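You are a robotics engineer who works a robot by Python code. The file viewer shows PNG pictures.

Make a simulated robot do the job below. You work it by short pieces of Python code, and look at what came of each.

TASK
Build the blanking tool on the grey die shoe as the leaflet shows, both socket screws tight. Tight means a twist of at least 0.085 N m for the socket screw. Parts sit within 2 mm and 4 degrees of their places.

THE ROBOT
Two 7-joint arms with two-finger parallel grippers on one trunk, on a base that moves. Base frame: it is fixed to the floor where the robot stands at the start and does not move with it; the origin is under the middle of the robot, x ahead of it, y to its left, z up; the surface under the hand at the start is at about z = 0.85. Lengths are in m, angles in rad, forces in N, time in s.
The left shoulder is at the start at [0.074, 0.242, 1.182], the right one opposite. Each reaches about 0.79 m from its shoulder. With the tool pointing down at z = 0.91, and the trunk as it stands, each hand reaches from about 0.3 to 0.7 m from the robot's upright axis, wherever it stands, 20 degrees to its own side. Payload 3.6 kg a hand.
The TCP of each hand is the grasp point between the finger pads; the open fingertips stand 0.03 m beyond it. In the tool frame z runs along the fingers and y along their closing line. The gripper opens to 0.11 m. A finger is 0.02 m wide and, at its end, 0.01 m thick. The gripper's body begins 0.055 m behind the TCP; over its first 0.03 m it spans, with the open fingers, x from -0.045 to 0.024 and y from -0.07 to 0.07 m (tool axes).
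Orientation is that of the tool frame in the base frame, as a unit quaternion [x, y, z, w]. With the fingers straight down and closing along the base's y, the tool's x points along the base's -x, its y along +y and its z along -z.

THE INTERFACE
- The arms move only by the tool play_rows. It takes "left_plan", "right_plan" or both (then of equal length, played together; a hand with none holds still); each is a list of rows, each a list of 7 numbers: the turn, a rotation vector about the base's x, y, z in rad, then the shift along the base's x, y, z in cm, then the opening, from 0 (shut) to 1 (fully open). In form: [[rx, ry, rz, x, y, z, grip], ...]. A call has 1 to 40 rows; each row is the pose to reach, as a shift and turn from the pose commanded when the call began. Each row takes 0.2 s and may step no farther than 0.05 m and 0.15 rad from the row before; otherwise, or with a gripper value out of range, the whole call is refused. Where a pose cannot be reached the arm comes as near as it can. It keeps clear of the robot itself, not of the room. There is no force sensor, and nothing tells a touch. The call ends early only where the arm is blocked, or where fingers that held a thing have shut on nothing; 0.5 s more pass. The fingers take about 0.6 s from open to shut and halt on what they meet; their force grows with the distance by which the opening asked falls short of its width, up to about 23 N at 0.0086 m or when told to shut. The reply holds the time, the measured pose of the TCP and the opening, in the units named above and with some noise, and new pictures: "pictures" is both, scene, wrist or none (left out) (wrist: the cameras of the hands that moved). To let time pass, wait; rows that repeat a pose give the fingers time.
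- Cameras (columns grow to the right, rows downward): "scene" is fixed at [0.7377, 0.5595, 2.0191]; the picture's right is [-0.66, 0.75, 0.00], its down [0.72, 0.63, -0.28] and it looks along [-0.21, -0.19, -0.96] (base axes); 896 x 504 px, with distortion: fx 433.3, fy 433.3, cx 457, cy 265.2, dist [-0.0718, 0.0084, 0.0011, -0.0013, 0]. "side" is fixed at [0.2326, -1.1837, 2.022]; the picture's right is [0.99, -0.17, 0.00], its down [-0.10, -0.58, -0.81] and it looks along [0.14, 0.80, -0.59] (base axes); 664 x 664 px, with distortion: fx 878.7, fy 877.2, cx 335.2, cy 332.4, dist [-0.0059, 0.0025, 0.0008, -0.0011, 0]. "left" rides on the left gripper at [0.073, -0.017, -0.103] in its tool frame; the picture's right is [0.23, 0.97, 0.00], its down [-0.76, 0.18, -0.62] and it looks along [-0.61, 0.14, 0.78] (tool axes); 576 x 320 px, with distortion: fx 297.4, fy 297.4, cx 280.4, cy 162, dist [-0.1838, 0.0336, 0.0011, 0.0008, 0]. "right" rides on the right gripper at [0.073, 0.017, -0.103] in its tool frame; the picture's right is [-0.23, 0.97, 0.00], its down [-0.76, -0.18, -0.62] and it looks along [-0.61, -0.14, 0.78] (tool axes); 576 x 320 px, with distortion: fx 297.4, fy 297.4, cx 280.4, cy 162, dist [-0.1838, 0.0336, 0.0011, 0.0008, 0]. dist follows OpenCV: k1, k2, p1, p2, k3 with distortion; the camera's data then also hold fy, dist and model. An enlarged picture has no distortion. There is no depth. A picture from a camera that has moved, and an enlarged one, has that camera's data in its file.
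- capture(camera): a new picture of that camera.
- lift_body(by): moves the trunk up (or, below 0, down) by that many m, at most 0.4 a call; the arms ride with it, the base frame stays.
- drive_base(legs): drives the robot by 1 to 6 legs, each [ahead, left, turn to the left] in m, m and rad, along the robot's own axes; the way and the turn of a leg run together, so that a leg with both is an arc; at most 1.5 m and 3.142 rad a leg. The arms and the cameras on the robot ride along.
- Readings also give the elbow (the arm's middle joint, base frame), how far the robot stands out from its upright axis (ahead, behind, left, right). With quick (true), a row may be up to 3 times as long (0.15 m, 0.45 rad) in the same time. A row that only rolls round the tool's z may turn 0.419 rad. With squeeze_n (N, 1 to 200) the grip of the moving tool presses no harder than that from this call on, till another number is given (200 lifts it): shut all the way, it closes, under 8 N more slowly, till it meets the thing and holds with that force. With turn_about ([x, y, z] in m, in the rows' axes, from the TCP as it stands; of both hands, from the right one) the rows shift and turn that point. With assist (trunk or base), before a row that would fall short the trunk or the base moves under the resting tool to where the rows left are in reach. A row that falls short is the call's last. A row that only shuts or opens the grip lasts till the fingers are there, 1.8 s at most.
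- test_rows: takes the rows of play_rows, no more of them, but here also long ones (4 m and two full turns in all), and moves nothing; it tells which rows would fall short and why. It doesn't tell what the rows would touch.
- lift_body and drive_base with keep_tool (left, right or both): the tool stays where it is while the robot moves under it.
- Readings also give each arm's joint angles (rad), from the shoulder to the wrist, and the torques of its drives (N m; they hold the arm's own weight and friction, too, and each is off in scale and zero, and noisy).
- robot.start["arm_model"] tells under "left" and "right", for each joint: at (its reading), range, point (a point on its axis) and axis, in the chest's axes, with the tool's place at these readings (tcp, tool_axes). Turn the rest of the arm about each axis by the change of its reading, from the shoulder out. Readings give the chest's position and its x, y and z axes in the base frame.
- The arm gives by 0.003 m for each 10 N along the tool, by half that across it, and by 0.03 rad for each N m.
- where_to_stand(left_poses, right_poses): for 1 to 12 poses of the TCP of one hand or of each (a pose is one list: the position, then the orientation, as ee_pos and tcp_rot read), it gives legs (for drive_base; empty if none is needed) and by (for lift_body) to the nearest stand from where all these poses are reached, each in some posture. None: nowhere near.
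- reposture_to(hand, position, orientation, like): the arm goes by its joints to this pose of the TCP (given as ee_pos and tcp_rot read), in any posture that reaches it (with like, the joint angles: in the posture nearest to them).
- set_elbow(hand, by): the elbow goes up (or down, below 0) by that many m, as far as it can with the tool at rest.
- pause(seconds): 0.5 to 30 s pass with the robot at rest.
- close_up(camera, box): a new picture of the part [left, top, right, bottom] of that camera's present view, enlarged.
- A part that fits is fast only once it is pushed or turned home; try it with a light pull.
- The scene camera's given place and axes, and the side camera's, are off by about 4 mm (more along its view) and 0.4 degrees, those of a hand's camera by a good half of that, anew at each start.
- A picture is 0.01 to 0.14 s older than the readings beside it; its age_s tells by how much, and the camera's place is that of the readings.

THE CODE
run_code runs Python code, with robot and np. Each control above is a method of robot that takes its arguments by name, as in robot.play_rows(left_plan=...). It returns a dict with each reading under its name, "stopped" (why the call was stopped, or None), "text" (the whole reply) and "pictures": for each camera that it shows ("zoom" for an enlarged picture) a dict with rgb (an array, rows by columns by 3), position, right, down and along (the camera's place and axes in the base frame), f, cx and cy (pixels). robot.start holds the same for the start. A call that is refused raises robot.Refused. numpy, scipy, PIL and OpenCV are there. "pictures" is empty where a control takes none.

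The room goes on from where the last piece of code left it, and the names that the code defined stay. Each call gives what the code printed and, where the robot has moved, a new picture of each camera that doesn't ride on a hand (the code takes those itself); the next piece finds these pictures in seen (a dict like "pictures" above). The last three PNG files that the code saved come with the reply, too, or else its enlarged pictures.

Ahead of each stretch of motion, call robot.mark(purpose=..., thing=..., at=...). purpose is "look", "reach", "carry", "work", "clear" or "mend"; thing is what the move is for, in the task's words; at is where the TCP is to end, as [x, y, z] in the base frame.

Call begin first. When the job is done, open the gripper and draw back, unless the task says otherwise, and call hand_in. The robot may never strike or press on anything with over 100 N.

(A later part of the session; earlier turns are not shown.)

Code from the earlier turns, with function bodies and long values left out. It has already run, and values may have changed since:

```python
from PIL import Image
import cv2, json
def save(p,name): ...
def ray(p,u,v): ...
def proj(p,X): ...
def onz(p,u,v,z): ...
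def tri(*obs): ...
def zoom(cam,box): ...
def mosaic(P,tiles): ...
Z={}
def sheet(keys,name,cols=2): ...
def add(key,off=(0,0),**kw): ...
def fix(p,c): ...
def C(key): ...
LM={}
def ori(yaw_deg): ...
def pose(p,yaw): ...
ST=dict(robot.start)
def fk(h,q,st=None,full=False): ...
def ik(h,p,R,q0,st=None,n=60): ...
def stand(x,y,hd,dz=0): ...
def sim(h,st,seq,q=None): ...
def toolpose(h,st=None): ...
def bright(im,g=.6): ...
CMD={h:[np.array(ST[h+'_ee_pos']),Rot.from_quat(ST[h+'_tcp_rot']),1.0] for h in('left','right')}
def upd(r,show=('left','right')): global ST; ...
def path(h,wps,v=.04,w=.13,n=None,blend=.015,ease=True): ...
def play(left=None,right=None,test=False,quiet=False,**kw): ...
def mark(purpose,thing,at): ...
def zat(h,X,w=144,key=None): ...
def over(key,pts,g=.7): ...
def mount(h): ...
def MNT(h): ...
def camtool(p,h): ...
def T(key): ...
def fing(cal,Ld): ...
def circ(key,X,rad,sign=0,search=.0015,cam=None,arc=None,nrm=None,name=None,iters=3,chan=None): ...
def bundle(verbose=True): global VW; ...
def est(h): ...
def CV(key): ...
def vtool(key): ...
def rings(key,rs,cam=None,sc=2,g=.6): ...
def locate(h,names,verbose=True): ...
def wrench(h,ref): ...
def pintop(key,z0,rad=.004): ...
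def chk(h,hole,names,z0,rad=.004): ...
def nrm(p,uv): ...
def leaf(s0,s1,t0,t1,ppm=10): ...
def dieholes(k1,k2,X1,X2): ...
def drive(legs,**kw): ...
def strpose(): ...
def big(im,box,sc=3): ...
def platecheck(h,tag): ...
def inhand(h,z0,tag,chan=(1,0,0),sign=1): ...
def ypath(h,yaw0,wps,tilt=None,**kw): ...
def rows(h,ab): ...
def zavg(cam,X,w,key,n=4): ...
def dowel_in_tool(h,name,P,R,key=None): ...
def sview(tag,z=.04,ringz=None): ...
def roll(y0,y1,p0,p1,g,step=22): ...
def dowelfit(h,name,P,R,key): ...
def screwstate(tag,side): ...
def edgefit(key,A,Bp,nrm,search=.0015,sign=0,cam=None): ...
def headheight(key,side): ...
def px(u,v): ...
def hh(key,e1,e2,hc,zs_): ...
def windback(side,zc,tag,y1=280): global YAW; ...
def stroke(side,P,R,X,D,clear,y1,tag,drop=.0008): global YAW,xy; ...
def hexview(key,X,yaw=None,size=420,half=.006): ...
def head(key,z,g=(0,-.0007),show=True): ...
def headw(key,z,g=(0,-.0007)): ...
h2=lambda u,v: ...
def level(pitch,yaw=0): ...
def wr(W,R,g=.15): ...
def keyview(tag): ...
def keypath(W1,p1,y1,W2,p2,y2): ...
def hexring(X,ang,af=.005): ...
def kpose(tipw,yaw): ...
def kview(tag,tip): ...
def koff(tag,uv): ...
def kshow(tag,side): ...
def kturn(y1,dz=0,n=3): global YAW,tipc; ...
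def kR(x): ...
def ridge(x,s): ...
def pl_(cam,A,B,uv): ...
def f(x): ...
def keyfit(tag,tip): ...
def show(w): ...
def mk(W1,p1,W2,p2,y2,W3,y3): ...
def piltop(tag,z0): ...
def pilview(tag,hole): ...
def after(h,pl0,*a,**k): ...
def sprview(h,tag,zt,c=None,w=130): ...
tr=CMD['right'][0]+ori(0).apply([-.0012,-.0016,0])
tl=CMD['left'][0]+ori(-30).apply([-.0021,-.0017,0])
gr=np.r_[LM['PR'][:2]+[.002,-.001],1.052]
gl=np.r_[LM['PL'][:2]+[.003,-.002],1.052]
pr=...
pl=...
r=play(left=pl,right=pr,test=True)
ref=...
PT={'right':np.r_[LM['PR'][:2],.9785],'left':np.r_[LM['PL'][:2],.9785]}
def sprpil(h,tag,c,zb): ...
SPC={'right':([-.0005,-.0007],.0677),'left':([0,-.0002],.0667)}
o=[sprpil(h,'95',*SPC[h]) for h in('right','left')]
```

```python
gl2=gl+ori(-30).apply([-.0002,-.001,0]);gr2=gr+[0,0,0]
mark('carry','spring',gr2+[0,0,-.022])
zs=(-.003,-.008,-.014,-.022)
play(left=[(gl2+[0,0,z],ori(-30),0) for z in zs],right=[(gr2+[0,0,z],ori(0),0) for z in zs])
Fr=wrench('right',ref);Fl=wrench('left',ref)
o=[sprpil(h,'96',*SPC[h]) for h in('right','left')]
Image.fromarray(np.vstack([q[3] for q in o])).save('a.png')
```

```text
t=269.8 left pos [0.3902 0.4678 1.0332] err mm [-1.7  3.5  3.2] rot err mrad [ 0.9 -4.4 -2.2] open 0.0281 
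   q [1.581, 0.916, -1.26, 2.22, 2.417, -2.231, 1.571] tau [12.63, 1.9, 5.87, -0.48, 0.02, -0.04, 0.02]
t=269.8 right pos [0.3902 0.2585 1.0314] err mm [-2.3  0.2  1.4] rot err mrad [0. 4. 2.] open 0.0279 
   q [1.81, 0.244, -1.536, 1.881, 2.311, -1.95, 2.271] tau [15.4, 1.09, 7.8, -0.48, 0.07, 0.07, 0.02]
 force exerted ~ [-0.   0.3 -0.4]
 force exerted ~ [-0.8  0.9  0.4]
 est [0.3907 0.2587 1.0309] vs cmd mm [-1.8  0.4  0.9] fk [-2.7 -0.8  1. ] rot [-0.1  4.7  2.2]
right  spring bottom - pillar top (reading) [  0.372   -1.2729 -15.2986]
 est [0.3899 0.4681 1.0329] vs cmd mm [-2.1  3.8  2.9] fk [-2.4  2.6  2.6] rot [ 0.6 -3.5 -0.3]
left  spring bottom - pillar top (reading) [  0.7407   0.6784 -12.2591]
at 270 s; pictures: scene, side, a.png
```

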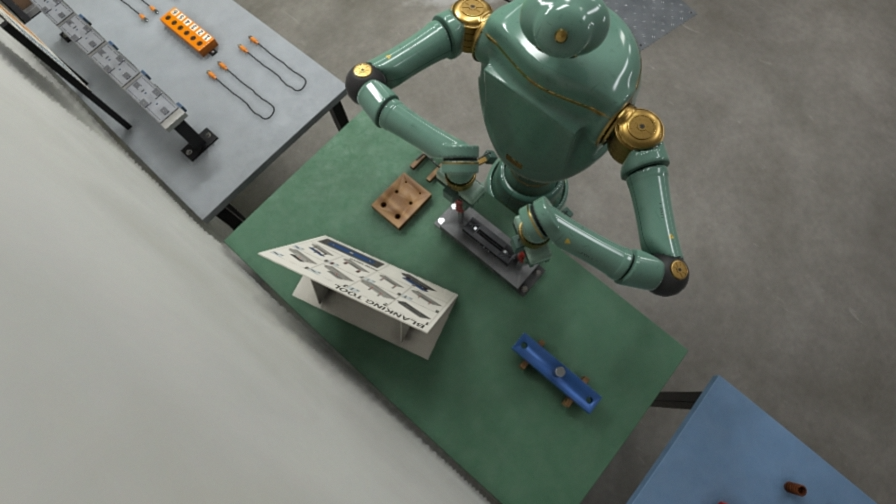

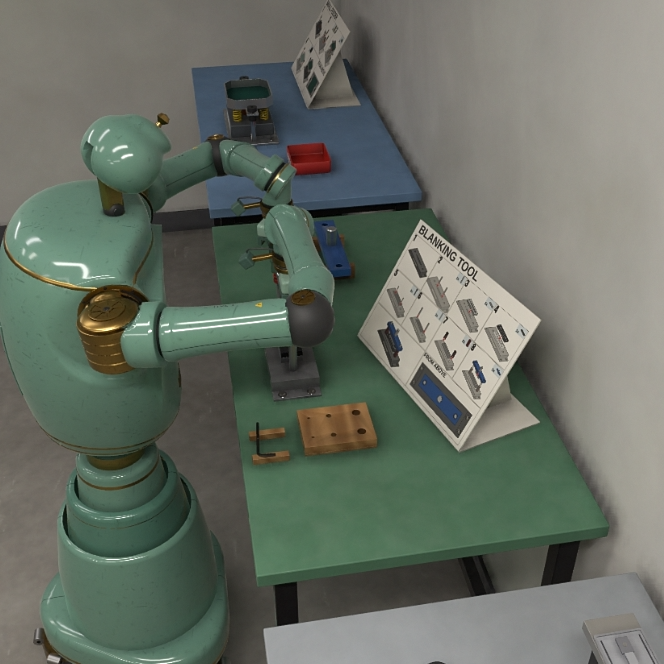

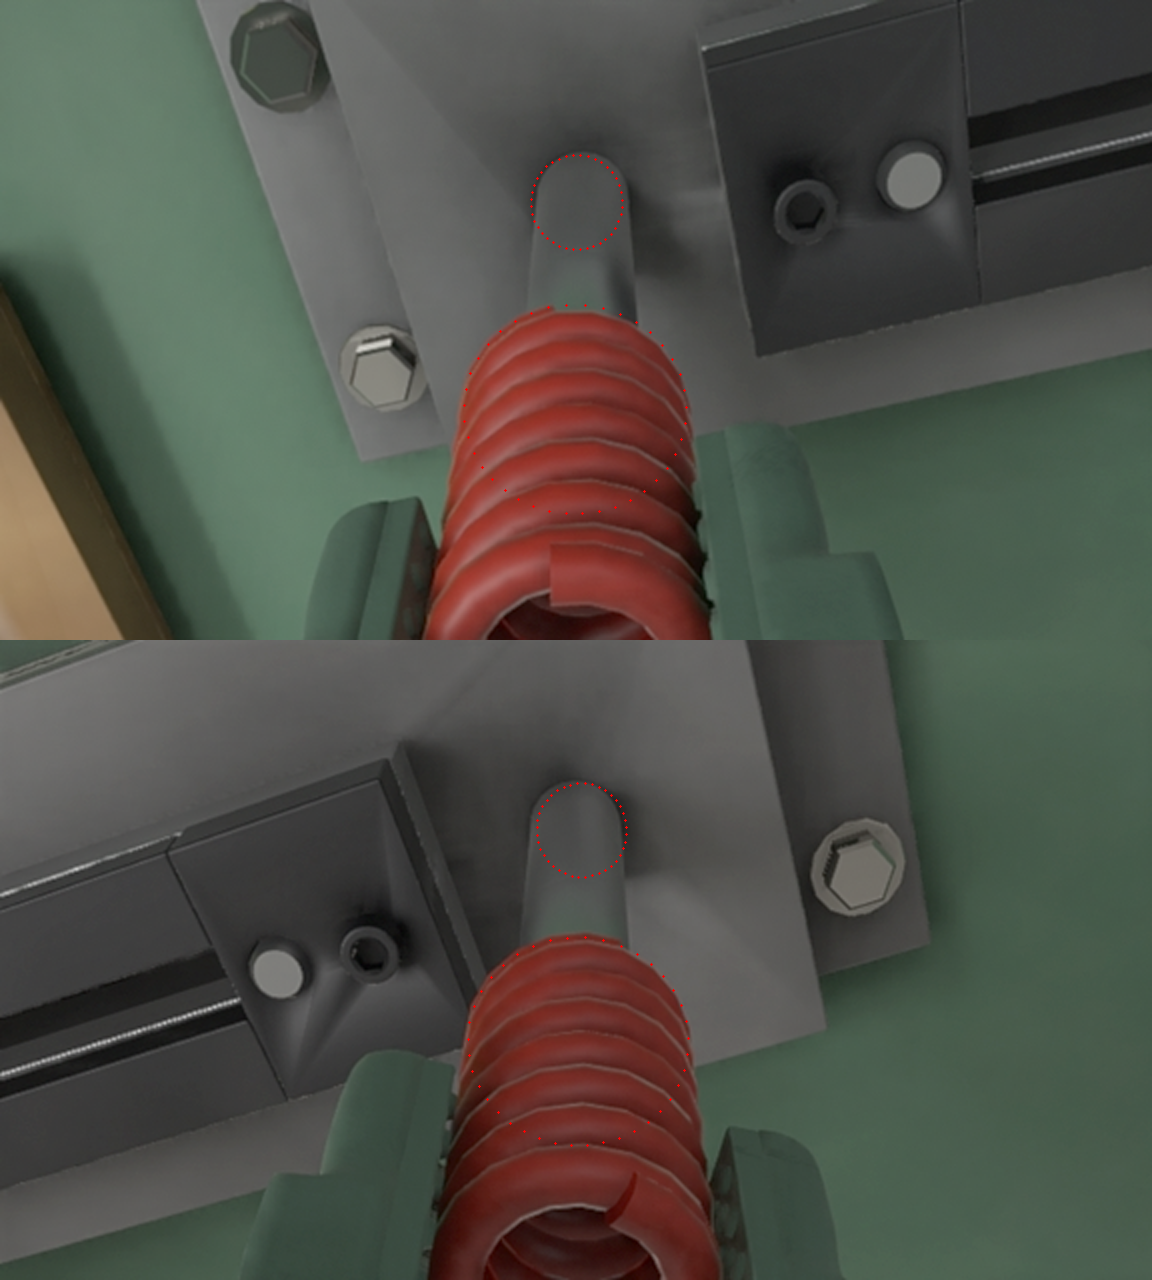

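```python
er=np.r_[gr2[:2]+[-.0003,.0005],.9438];el=np.r_[gl2[:2]+[-.0005,-.0004],.9422]
mark('carry','spring',er)
play(left=path('left',[(el,None,0)],n=7),right=path('right',[(er,None,0)],n=7))
Fr=wrench('right',ref);Fl=wrench('left',ref)
ims=[]
for h in PT:
    P,R=est(h);zavg(h,P+R.apply([0,0,.02]),330,h[0]+'97',2);ims.append(cv2.resize(bright(Z[h[0]+'97']['rgb'],.7),None,fx=2,fy=2))
Image.fromarray(np.vstack(ims)).save('a.png')
zavg('side',LM['shank']-[0,0,.05],90,'s_b',3);zavg('scene',LM['shank']-[0,0,.05],170,'c_b',3)
RB=[(LM['bL'],.008),(LM['bR'],.008),(LM['shank'],.012)]
Image.fromarray(rings('s_b',RB,C('s_b'),2)).save('b.png');Image.fromarray(rings('c_b',RB,C('c_b'),2)).save('c.png')
```

```text
t=271.7 left pos [0.3874 0.4671 0.9472] err mm [-4.   3.2  5. ] rot err mrad [ 0.4 -6.3 -0.3] open 0.0281 
   q [1.281, 0.911, -1.229, 2.229, 2.082, -2.131, 1.47] tau [9.93, 2.57, 3.83, 1.2, 0.47, 0.21, 0.03]
t=271.7 right pos [0.3907 0.2584 0.9464] err mm [-1.5 -0.4  2.6] rot err mrad [0. 4. 2.] open 0.0279 
   q [1.602, 0.244, -1.597, 1.88, 2.053, -1.887, 2.238] tau [14.84, -0.02, 7.67, 0.58, 0.04, 0.1, -0.01]
 force exerted ~ [-0.7  1.6 -1.2]
 force exerted ~ [-4.8  1.6 -4. ]
 est [0.3906 0.2586 0.9466] vs cmd mm [-1.6 -0.2  2.8] fk [-3.2 -1.5  1.9] rot [-0.2  4.7  1.9]
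 est [0.3872 0.467  0.9474] vs cmd mm [-4.3  3.1  5.2] fk [-4.6  1.7  4.3] rot [ 0.5 -5.5  0.2]
at 272 s; pictures: scene, side, a.png, b.png, c.png
```

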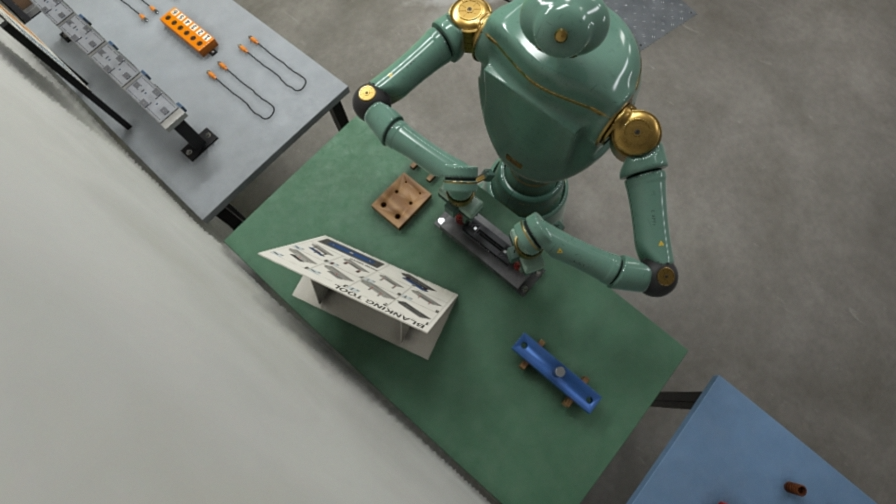

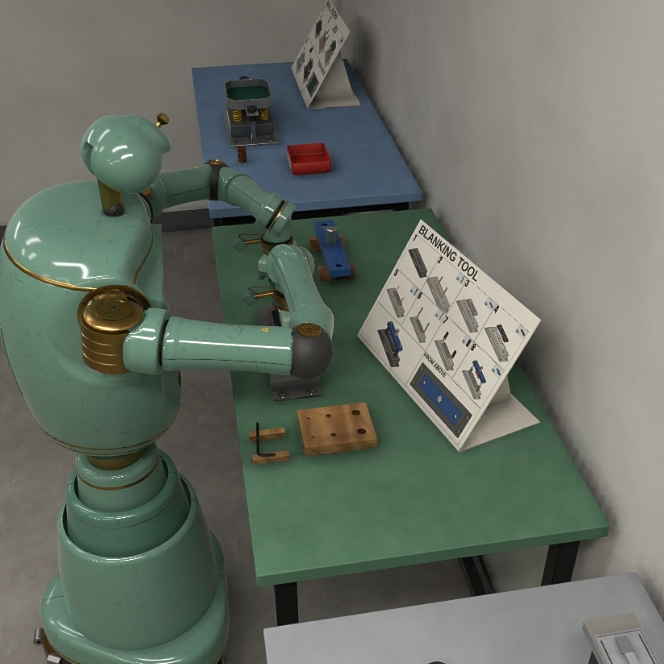

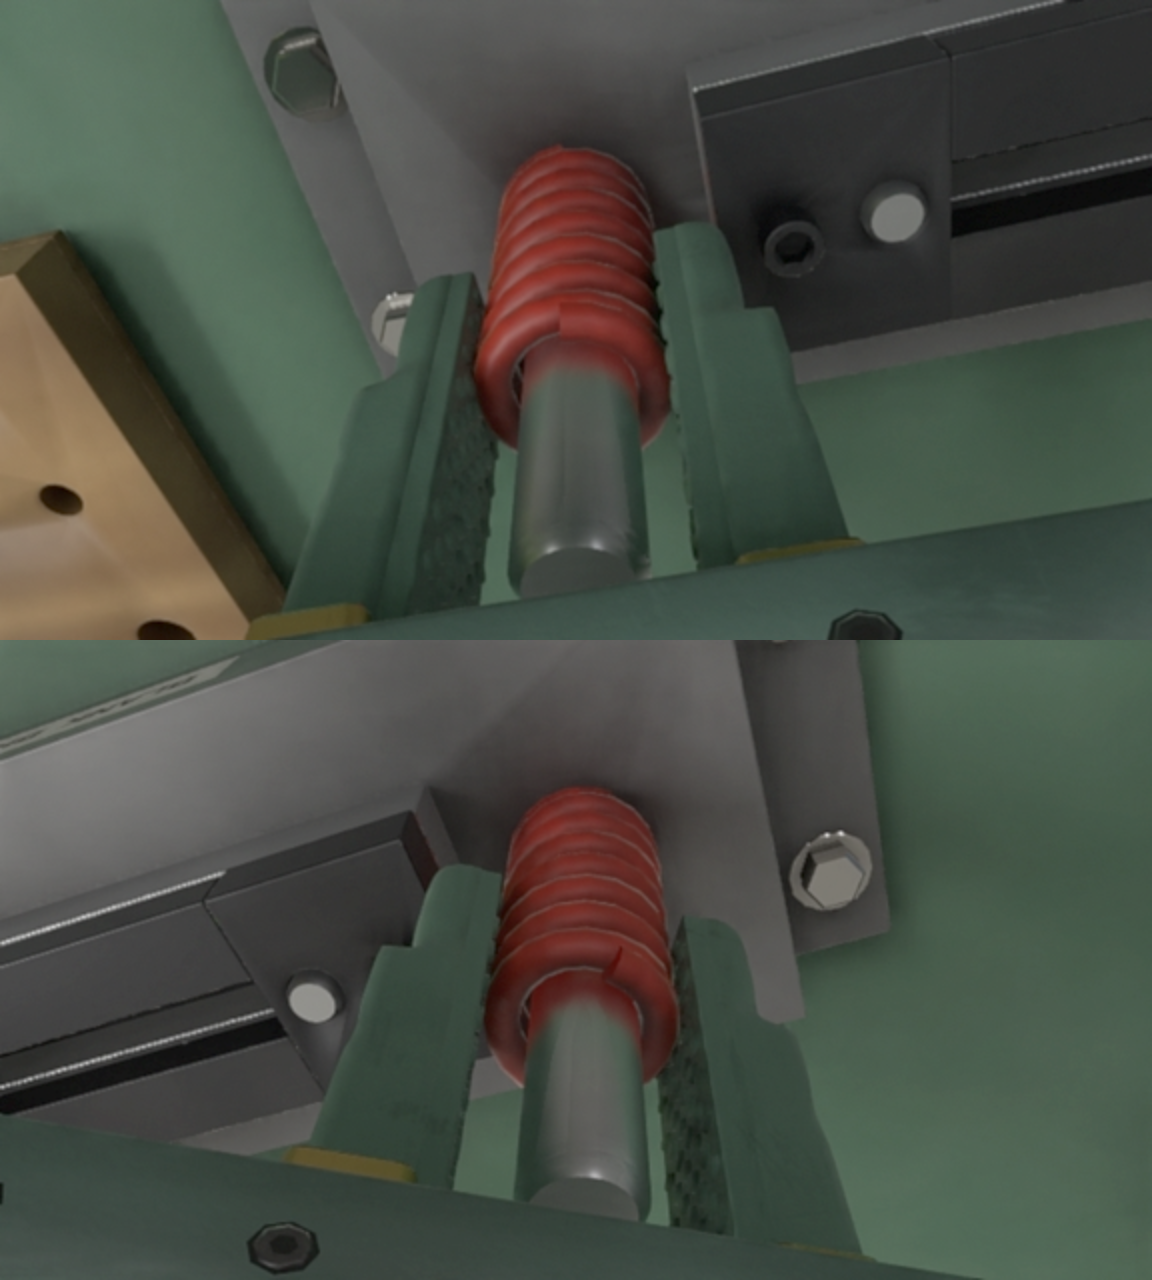

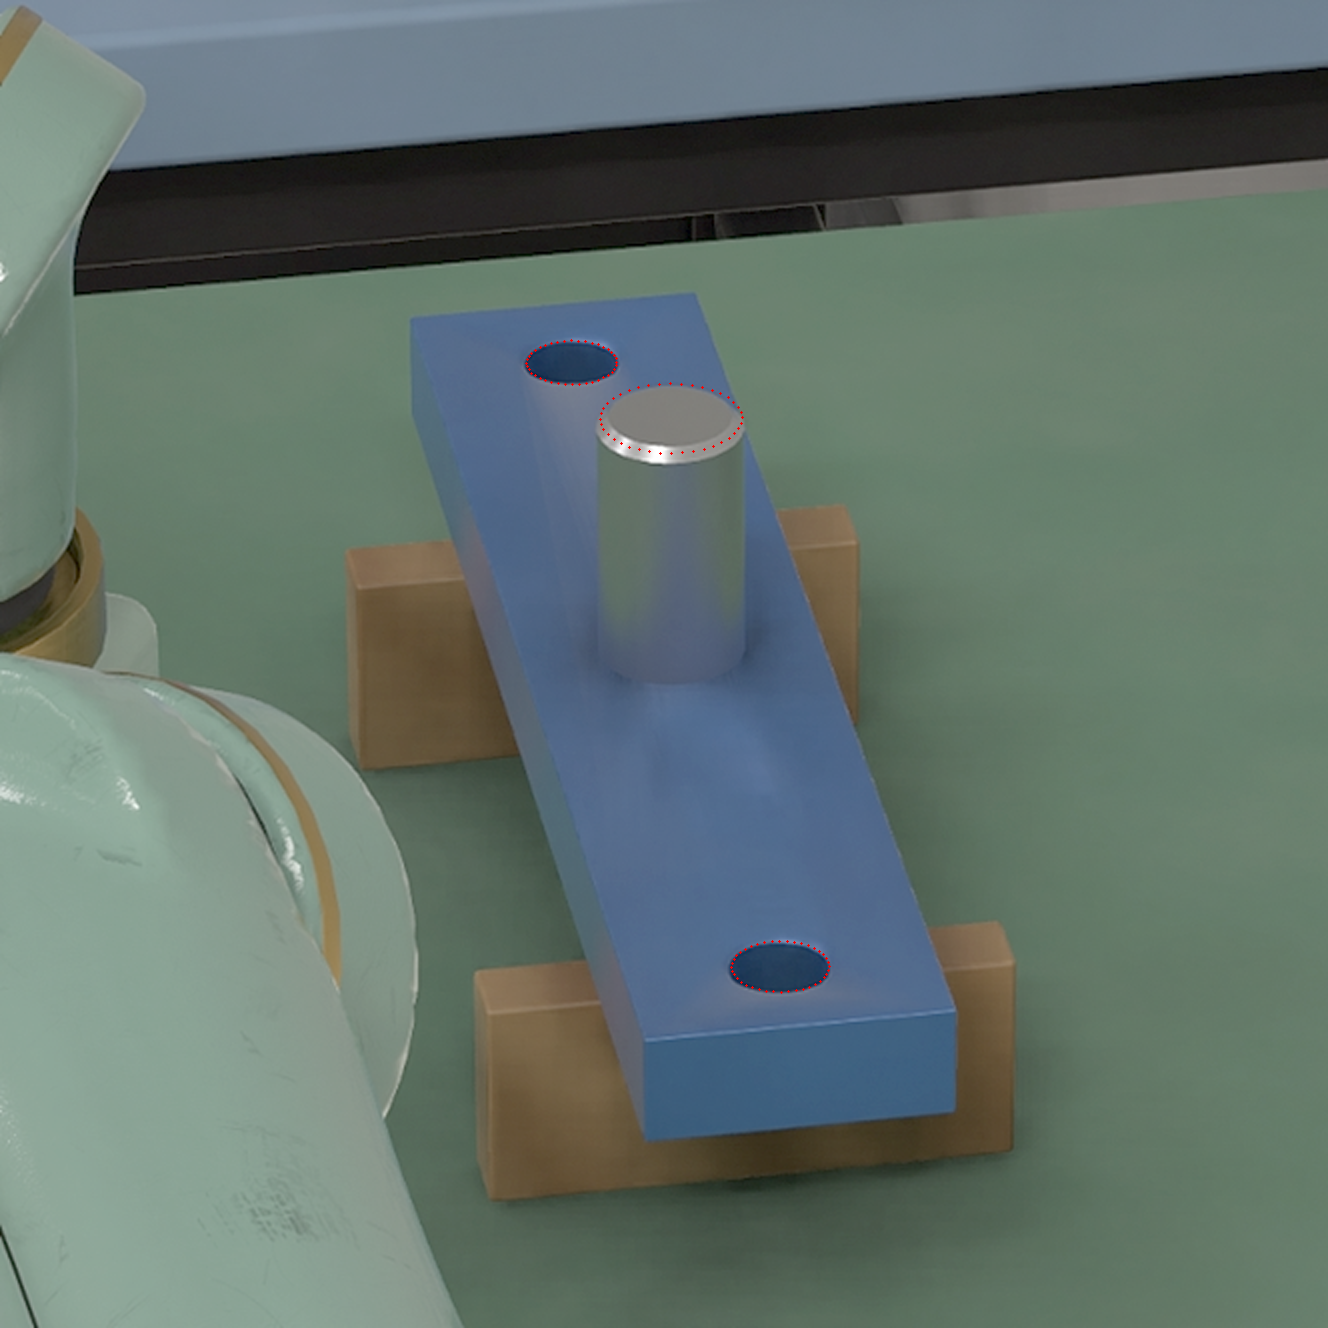

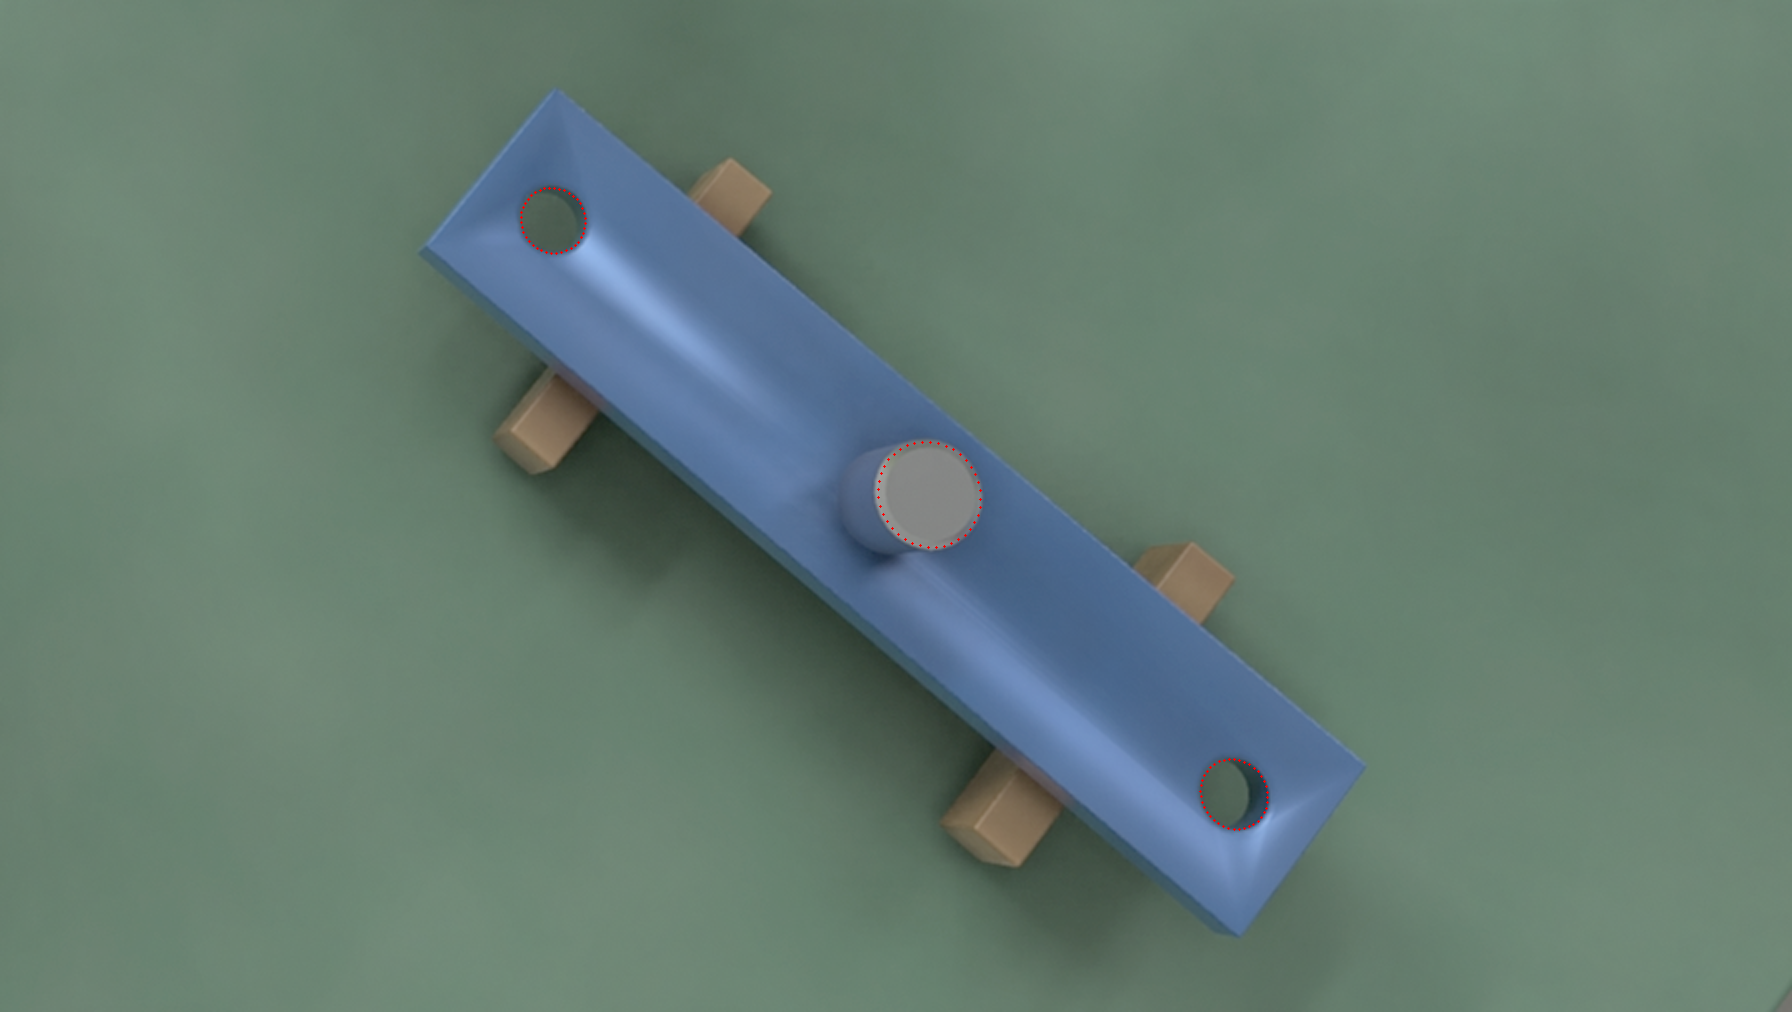

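```python
ur=np.r_[er[:2]+[0,.001],1.02];ul=np.r_[el[:2]+[.001,0],1.02]
mark('clear','spring',ur)
fr=(0,.04,.25,.55,.85,1)
play(left=[(el+(ul-el)*s,ori(-30),.38) for s in fr],right=[(er+(ur-er)*s,ori(0),.38) for s in fr],quiet=True)
ims=[]
for h in PT:
    P,R=est(h);k=h[0]+'98';zavg(h,PT[h]-[0,0,.035],200,k,2);ims.append(rings(k,[(PT[h],.0064),(PT[h]-[0,0,.042],.014)],C(k),2,.7))
Image.fromarray(np.vstack(ims)).save('b.png')
tb=np.r_[LM['shank'][:2]+[.003,-.002],.992]
pr=path('right',[(ur+[0,-.03,.015],None,.45),([.42,-.18,1.03],None,.6)],v=.045,blend=.008)
pl=path('left',[(ul+[.015,.025,.015],None,.42),(tb+[-.003,-.005,.02],ori(0),.42),(tb,ori(0),.42)],n=len(pr),blend=.008)
r=play(left=pl,right=pr,test=True)
if 'every row' in r['text']:
    mark('reach','punch holder',tb);play(left=pl,right=pr)
    P,R=est('left');zavg('left',LM['shank'],150,'l99_t',3)
    z0=P[2]-.9503
    for sg in (1,-1): print(circ('l99_t',[0,0,z0],.011,sg,search=.003,cam=T('l99_t')))
    Image.fromarray(np.vstack([rings('l99_t',[([0,-.0002,z0],.011)],T('l99_t'),2),cv2.resize(robot.capture(camera='left')['pictures']['left']['rgb'],None,fx=2,fy=2)])).save('a.png')
```

```text
est [0.3919 0.2608 1.0212] vs cmd mm [-0.3  1.1  1.2] fk [-1.  -1.4  1.5] rot [0.5 4.7 2.8]
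 est [0.3894 0.468  1.0234] vs cmd mm [-3.1  4.1  3.4] fk [-4.   3.1  2.3] rot [ 1.  -5.9  0.4]
12 rows: every row is in reach
t=276.9 left pos [0.5479 0.7158 0.9925] err mm [-3.5  3.8  0.5] rot err mrad [8. 0. 0.] open 0.0463 
   q [1.414, 0.984, -1.059, 1.258, 2.093, -2.19, 0.979] tau [15.14, 3.76, 5.82, 1.28, 0.02, -0.08, 0.01]
t=276.9 right pos [ 0.4171 -0.1775  1.031 ] err mm [-2.9  2.5  1. ] rot err mrad [4. 2. 6.] open 0.0667 
   q [1.63, 1.408, -1.346, 1.897, 2.325, -2.105, 1.201] tau [10.13, 0.8, 7.51, -0.01, 0.12, 0.03, 0.05]
 est [0.5472 0.7157 0.9925] vs cmd mm [-4.3  3.6  0.5] fk [-4.   2.2  1. ] rot [7.6 0.6 0.7]
(array([-0.0007, -0.0018,  0.0422]), np.float64(21.64), 0.106)
(array([ 0.0013, -0.0021,  0.0422]), np.float64(23.75), 0.15)
at 277 s; pictures: scene, side, b.png, a.png
```

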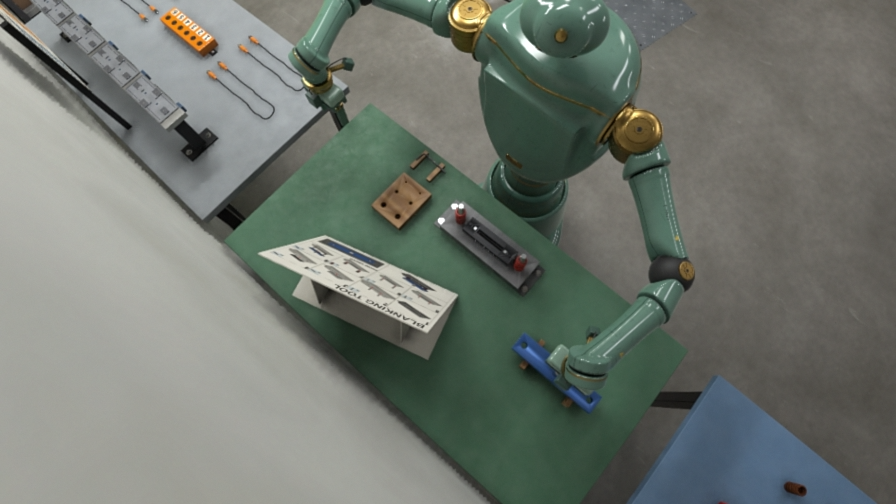

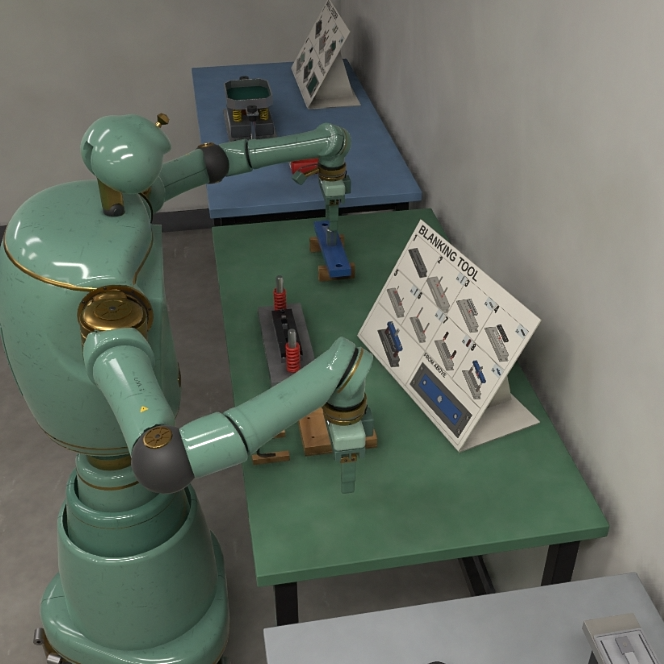

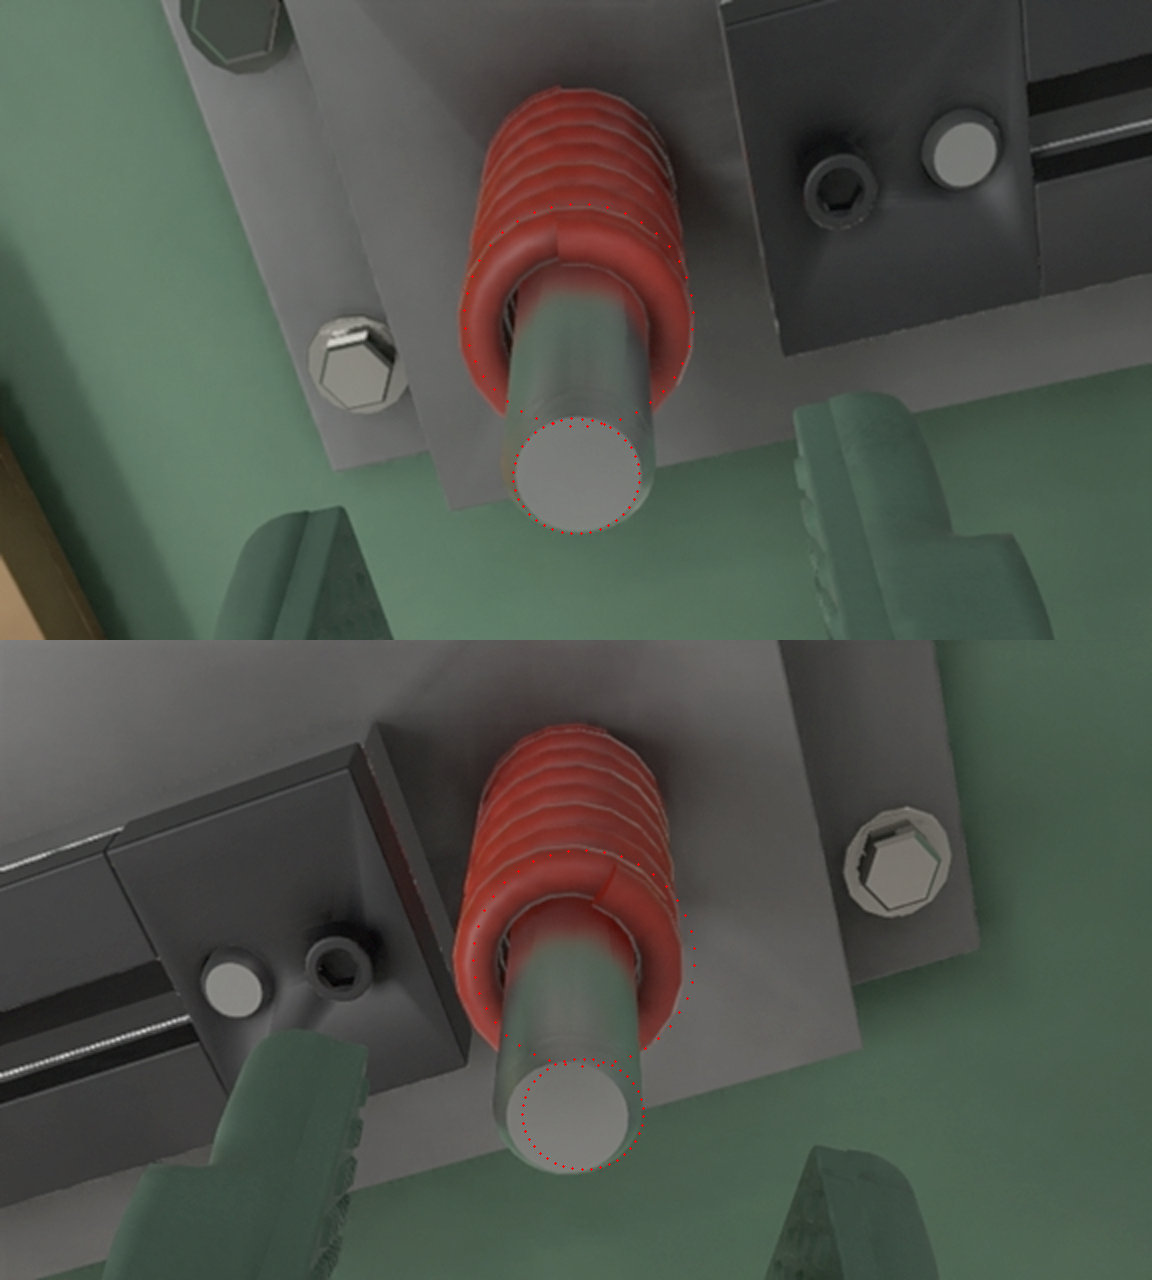

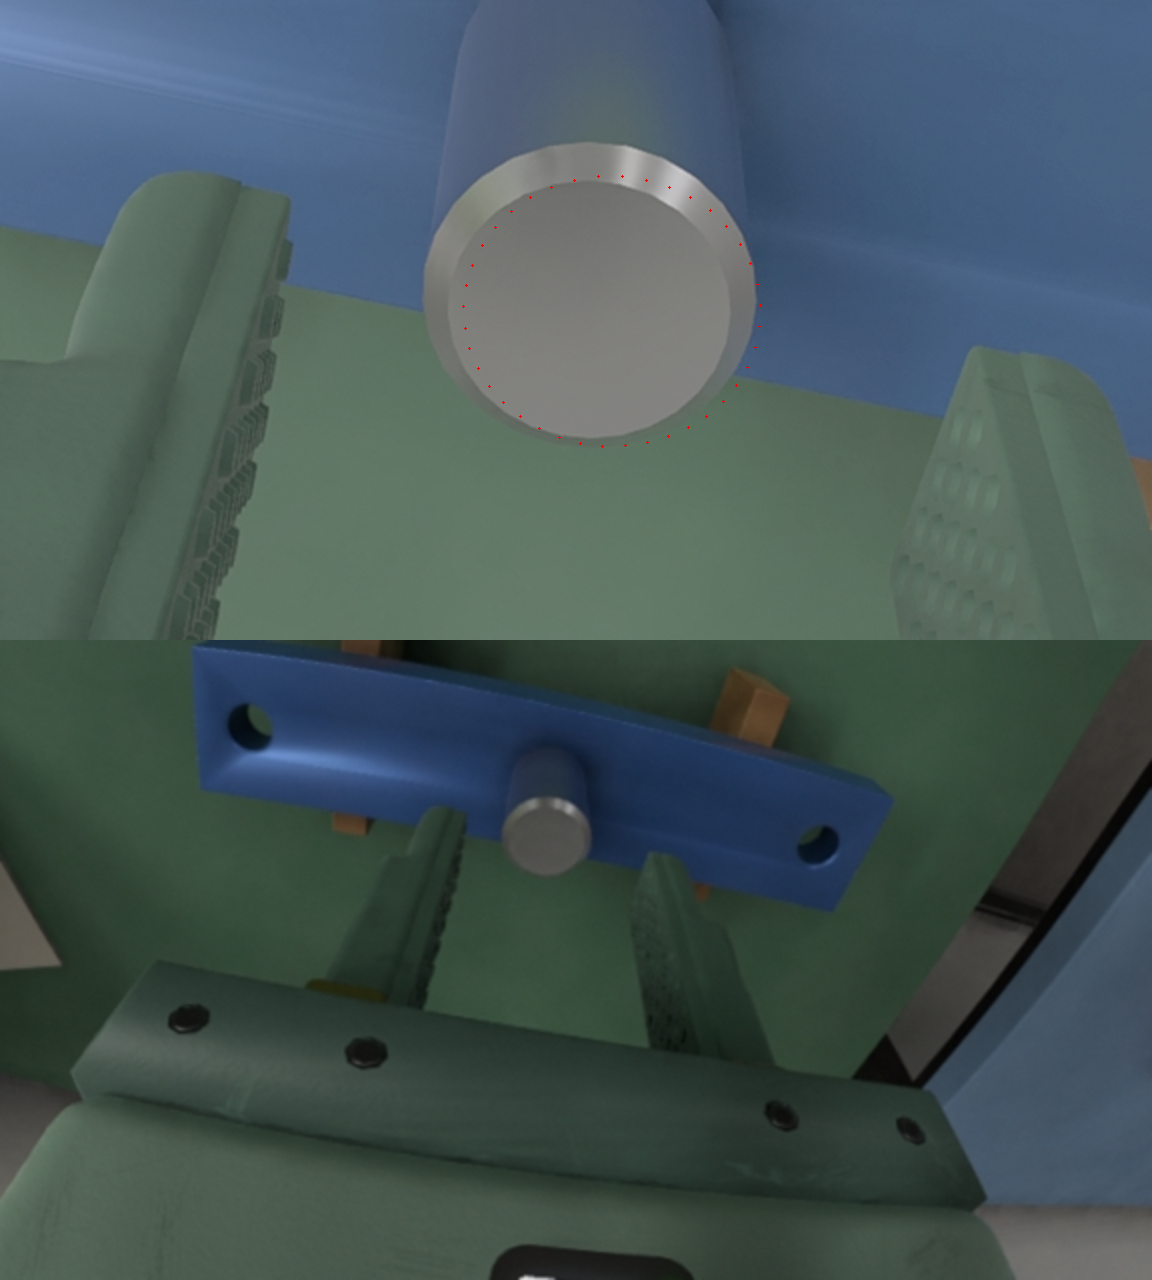

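```python
tb2=np.r_[tb[:2]+[.0008,-.0012],.937]
mark('reach','punch holder',tb2);play(left=path('left',[(tb2,None,.37)],n=5));ref=ST
def bluehand(tag,z0):
    P,R=toolpose('left');k='l'+tag
    zavg('left',P+R.apply([0,-.104,z0]),96,k+'_a',3);zavg('left',P+R.apply([0,.104,z0]),96,k+'_b',3);zavg('left',P+R.apply([0,0,z0-.0458]),160,k+'_t',3)
    out=[]
    for s,y in(('_a',-.104),('_b',.104)):
        q=circ(k+s,[0,y,z0],.0082,1,search=.003,cam=T(k+s),chan=(0,0,1));q=circ(k+s,q[0],.0082,1,search=.001,cam=T(k+s),chan=(0,0,1));out.append(q[0]);print(q)
    q=circ(k+'_t',[0,0,z0-.0458],.0105,1,search=.002,cam=T(k+'_t'));print(q)
    d=out[1]-out[0];print(' centre',(out[0]+out[1])/2,'len',np.linalg.norm(d),'yaw mrad',np.arctan2(d[0],d[1])*1000)
    sheet([rings(k+'_a',[(out[0],.0082)],T(k+'_a'),1),rings(k+'_b',[(out[1],.0082)],T(k+'_b'),1),rings(k+'_t',[([0,-.0002,z0-.0458],.0105)],T(k+'_t'),1),robot.capture(camera='left')['pictures']['left']['rgb']],'a.png')
    return out
P,R=est('left');o=bluehand('100',P[2]-.9045)
```

```text
t=278.3 left pos [0.5499 0.7135 0.9396] err mm [-2.3  2.7  2.6] rot err mrad [ 0. -4. -2.] open 0.0402 
   q [1.295, 0.963, -1.037, 1.236, 1.962, -2.028, 0.874] tau [14.55, 5.05, 5.77, 1.47, 0.06, 0.01, 0.07]
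 est [0.5497 0.7129 0.9393] vs cmd mm [-2.5  2.1  2.3] fk [-2.6  0.7  2.3] rot [ 0.5 -3.7 -0.6]
(array([ 0.002 , -0.1019,  0.0348]), np.float64(16.5), 0.023)
(array([0.0029, 0.1044, 0.0348]), np.float64(16.46), 0.023)
(array([ 0.0019,  0.0014, -0.011 ]), np.float64(21.2), 0.092)
 centre [0.0024 0.0012 0.0348] len 0.20634389137035455 yaw mrad 4.153974304578135
a.png cell 576 320
at 278 s; pictures: scene, side, a.png
```

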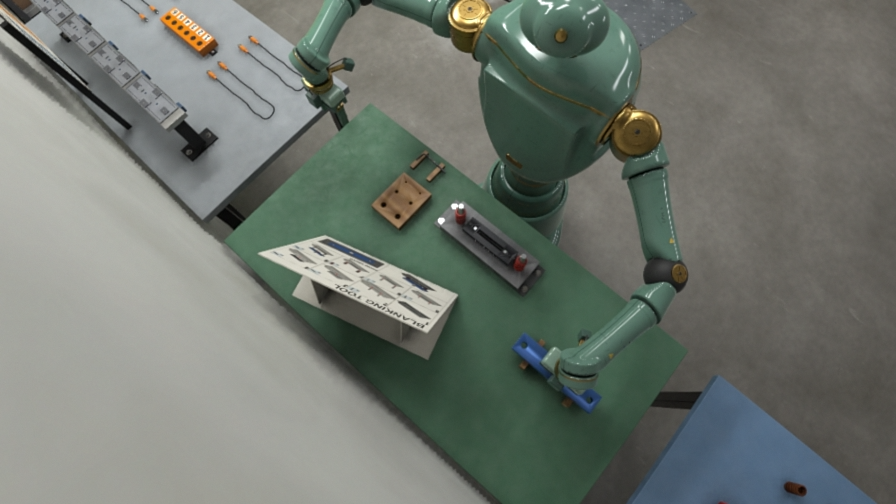

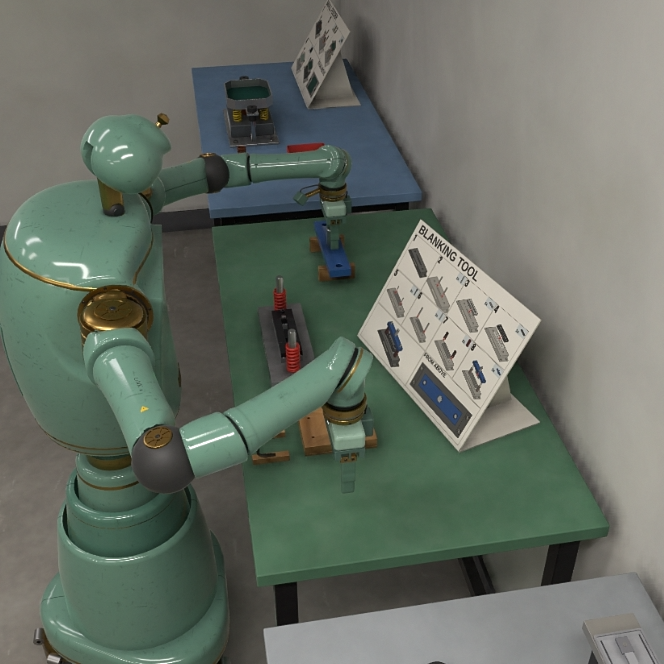

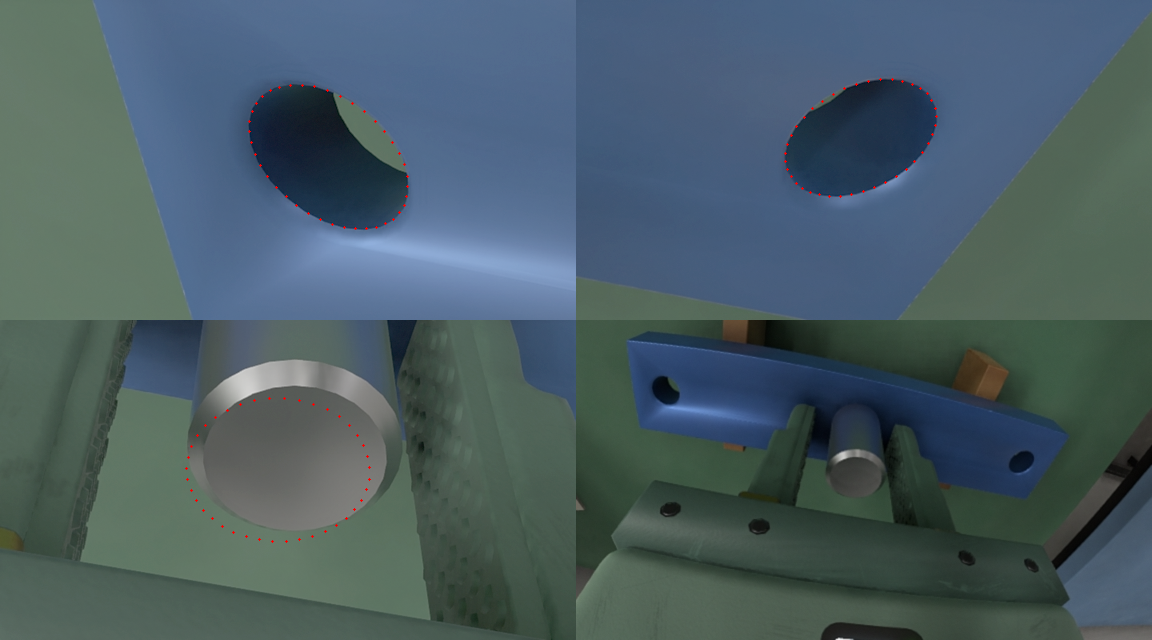

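```python
tb3=tb2+[-.0008,.0008,0]
mark('reach','punch holder',tb3);play(left=[(tb3,ori(0),.3),(tb3,ori(0),0)])
o=bluehand('101',.036)
mark('carry','punch holder',tb3+[0,0,.02]);play(left=[(tb3+[0,0,z],ori(0),0) for z in(.003,.008,.014,.02)]);wrench('left',ref);P,R=est('left');o=bluehand('102',.036)
zavg('side',LM['shank']-[0,0,.04],80,'s_b',2);Image.fromarray(bright(Z['s_b']['rgb'])).save('b.png')
```

```text
t=279.0 left pos [0.5489 0.7131 0.9392] err mm [-2.5  1.5  2.2] rot err mrad [ 0. -4. -2.] open 0.0245 
   q [1.293, 0.969, -1.037, 1.244, 1.965, -2.028, 0.878] tau [14.51, 4.94, 5.4, 1.33, 0.07, -0.43, 0.04]
(array([ 0.0005, -0.1039,  0.036 ]), np.float64(16.59), 0.023)
(array([0.0015, 0.1036, 0.036 ]), np.float64(16.55), 0.026)
(array([ 0.0002,  0.0001, -0.0098]), np.float64(21.42), 0.149)
 centre [ 0.001  -0.0002  0.036 ] len 0.207489221078767 yaw mrad 4.866300275447247
a.png cell 576 320
t=281.0 left pos [0.5471 0.7133 0.959 ] err mm [-4.3  1.7  2. ] rot err mrad [ 0. -2.  0.] open 0.0245 
   q [1.332, 0.983, -1.042, 1.265, 2.014, -2.086, 0.92] tau [20.81, 5.45, 8.47, 2.23, -0.02, -0.16, 0.07]
 force exerted ~ [ 0.2  0.2 12. ]
 est [0.5469 0.7135 0.9591] vs cmd mm [-4.5  1.9  2.1] fk [-4.3  1.8  2.5] rot [-0.3 -2.5 -0.2]
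(array([ 0.0007, -0.1036,  0.036 ]), np.float64(16.54), 0.024)
(array([0.0016, 0.1035, 0.036 ]), np.float64(16.54), 0.023)
(array([ 0.0005,  0.    , -0.0098]), np.float64(21.32), 0.122)
 centre [ 0.0011 -0.0001  0.036 ] len 0.207067279461177 yaw mrad 4.570421860262538
a.png cell 576 320
at 281 s; pictures: scene, side, a.png, b.png
```

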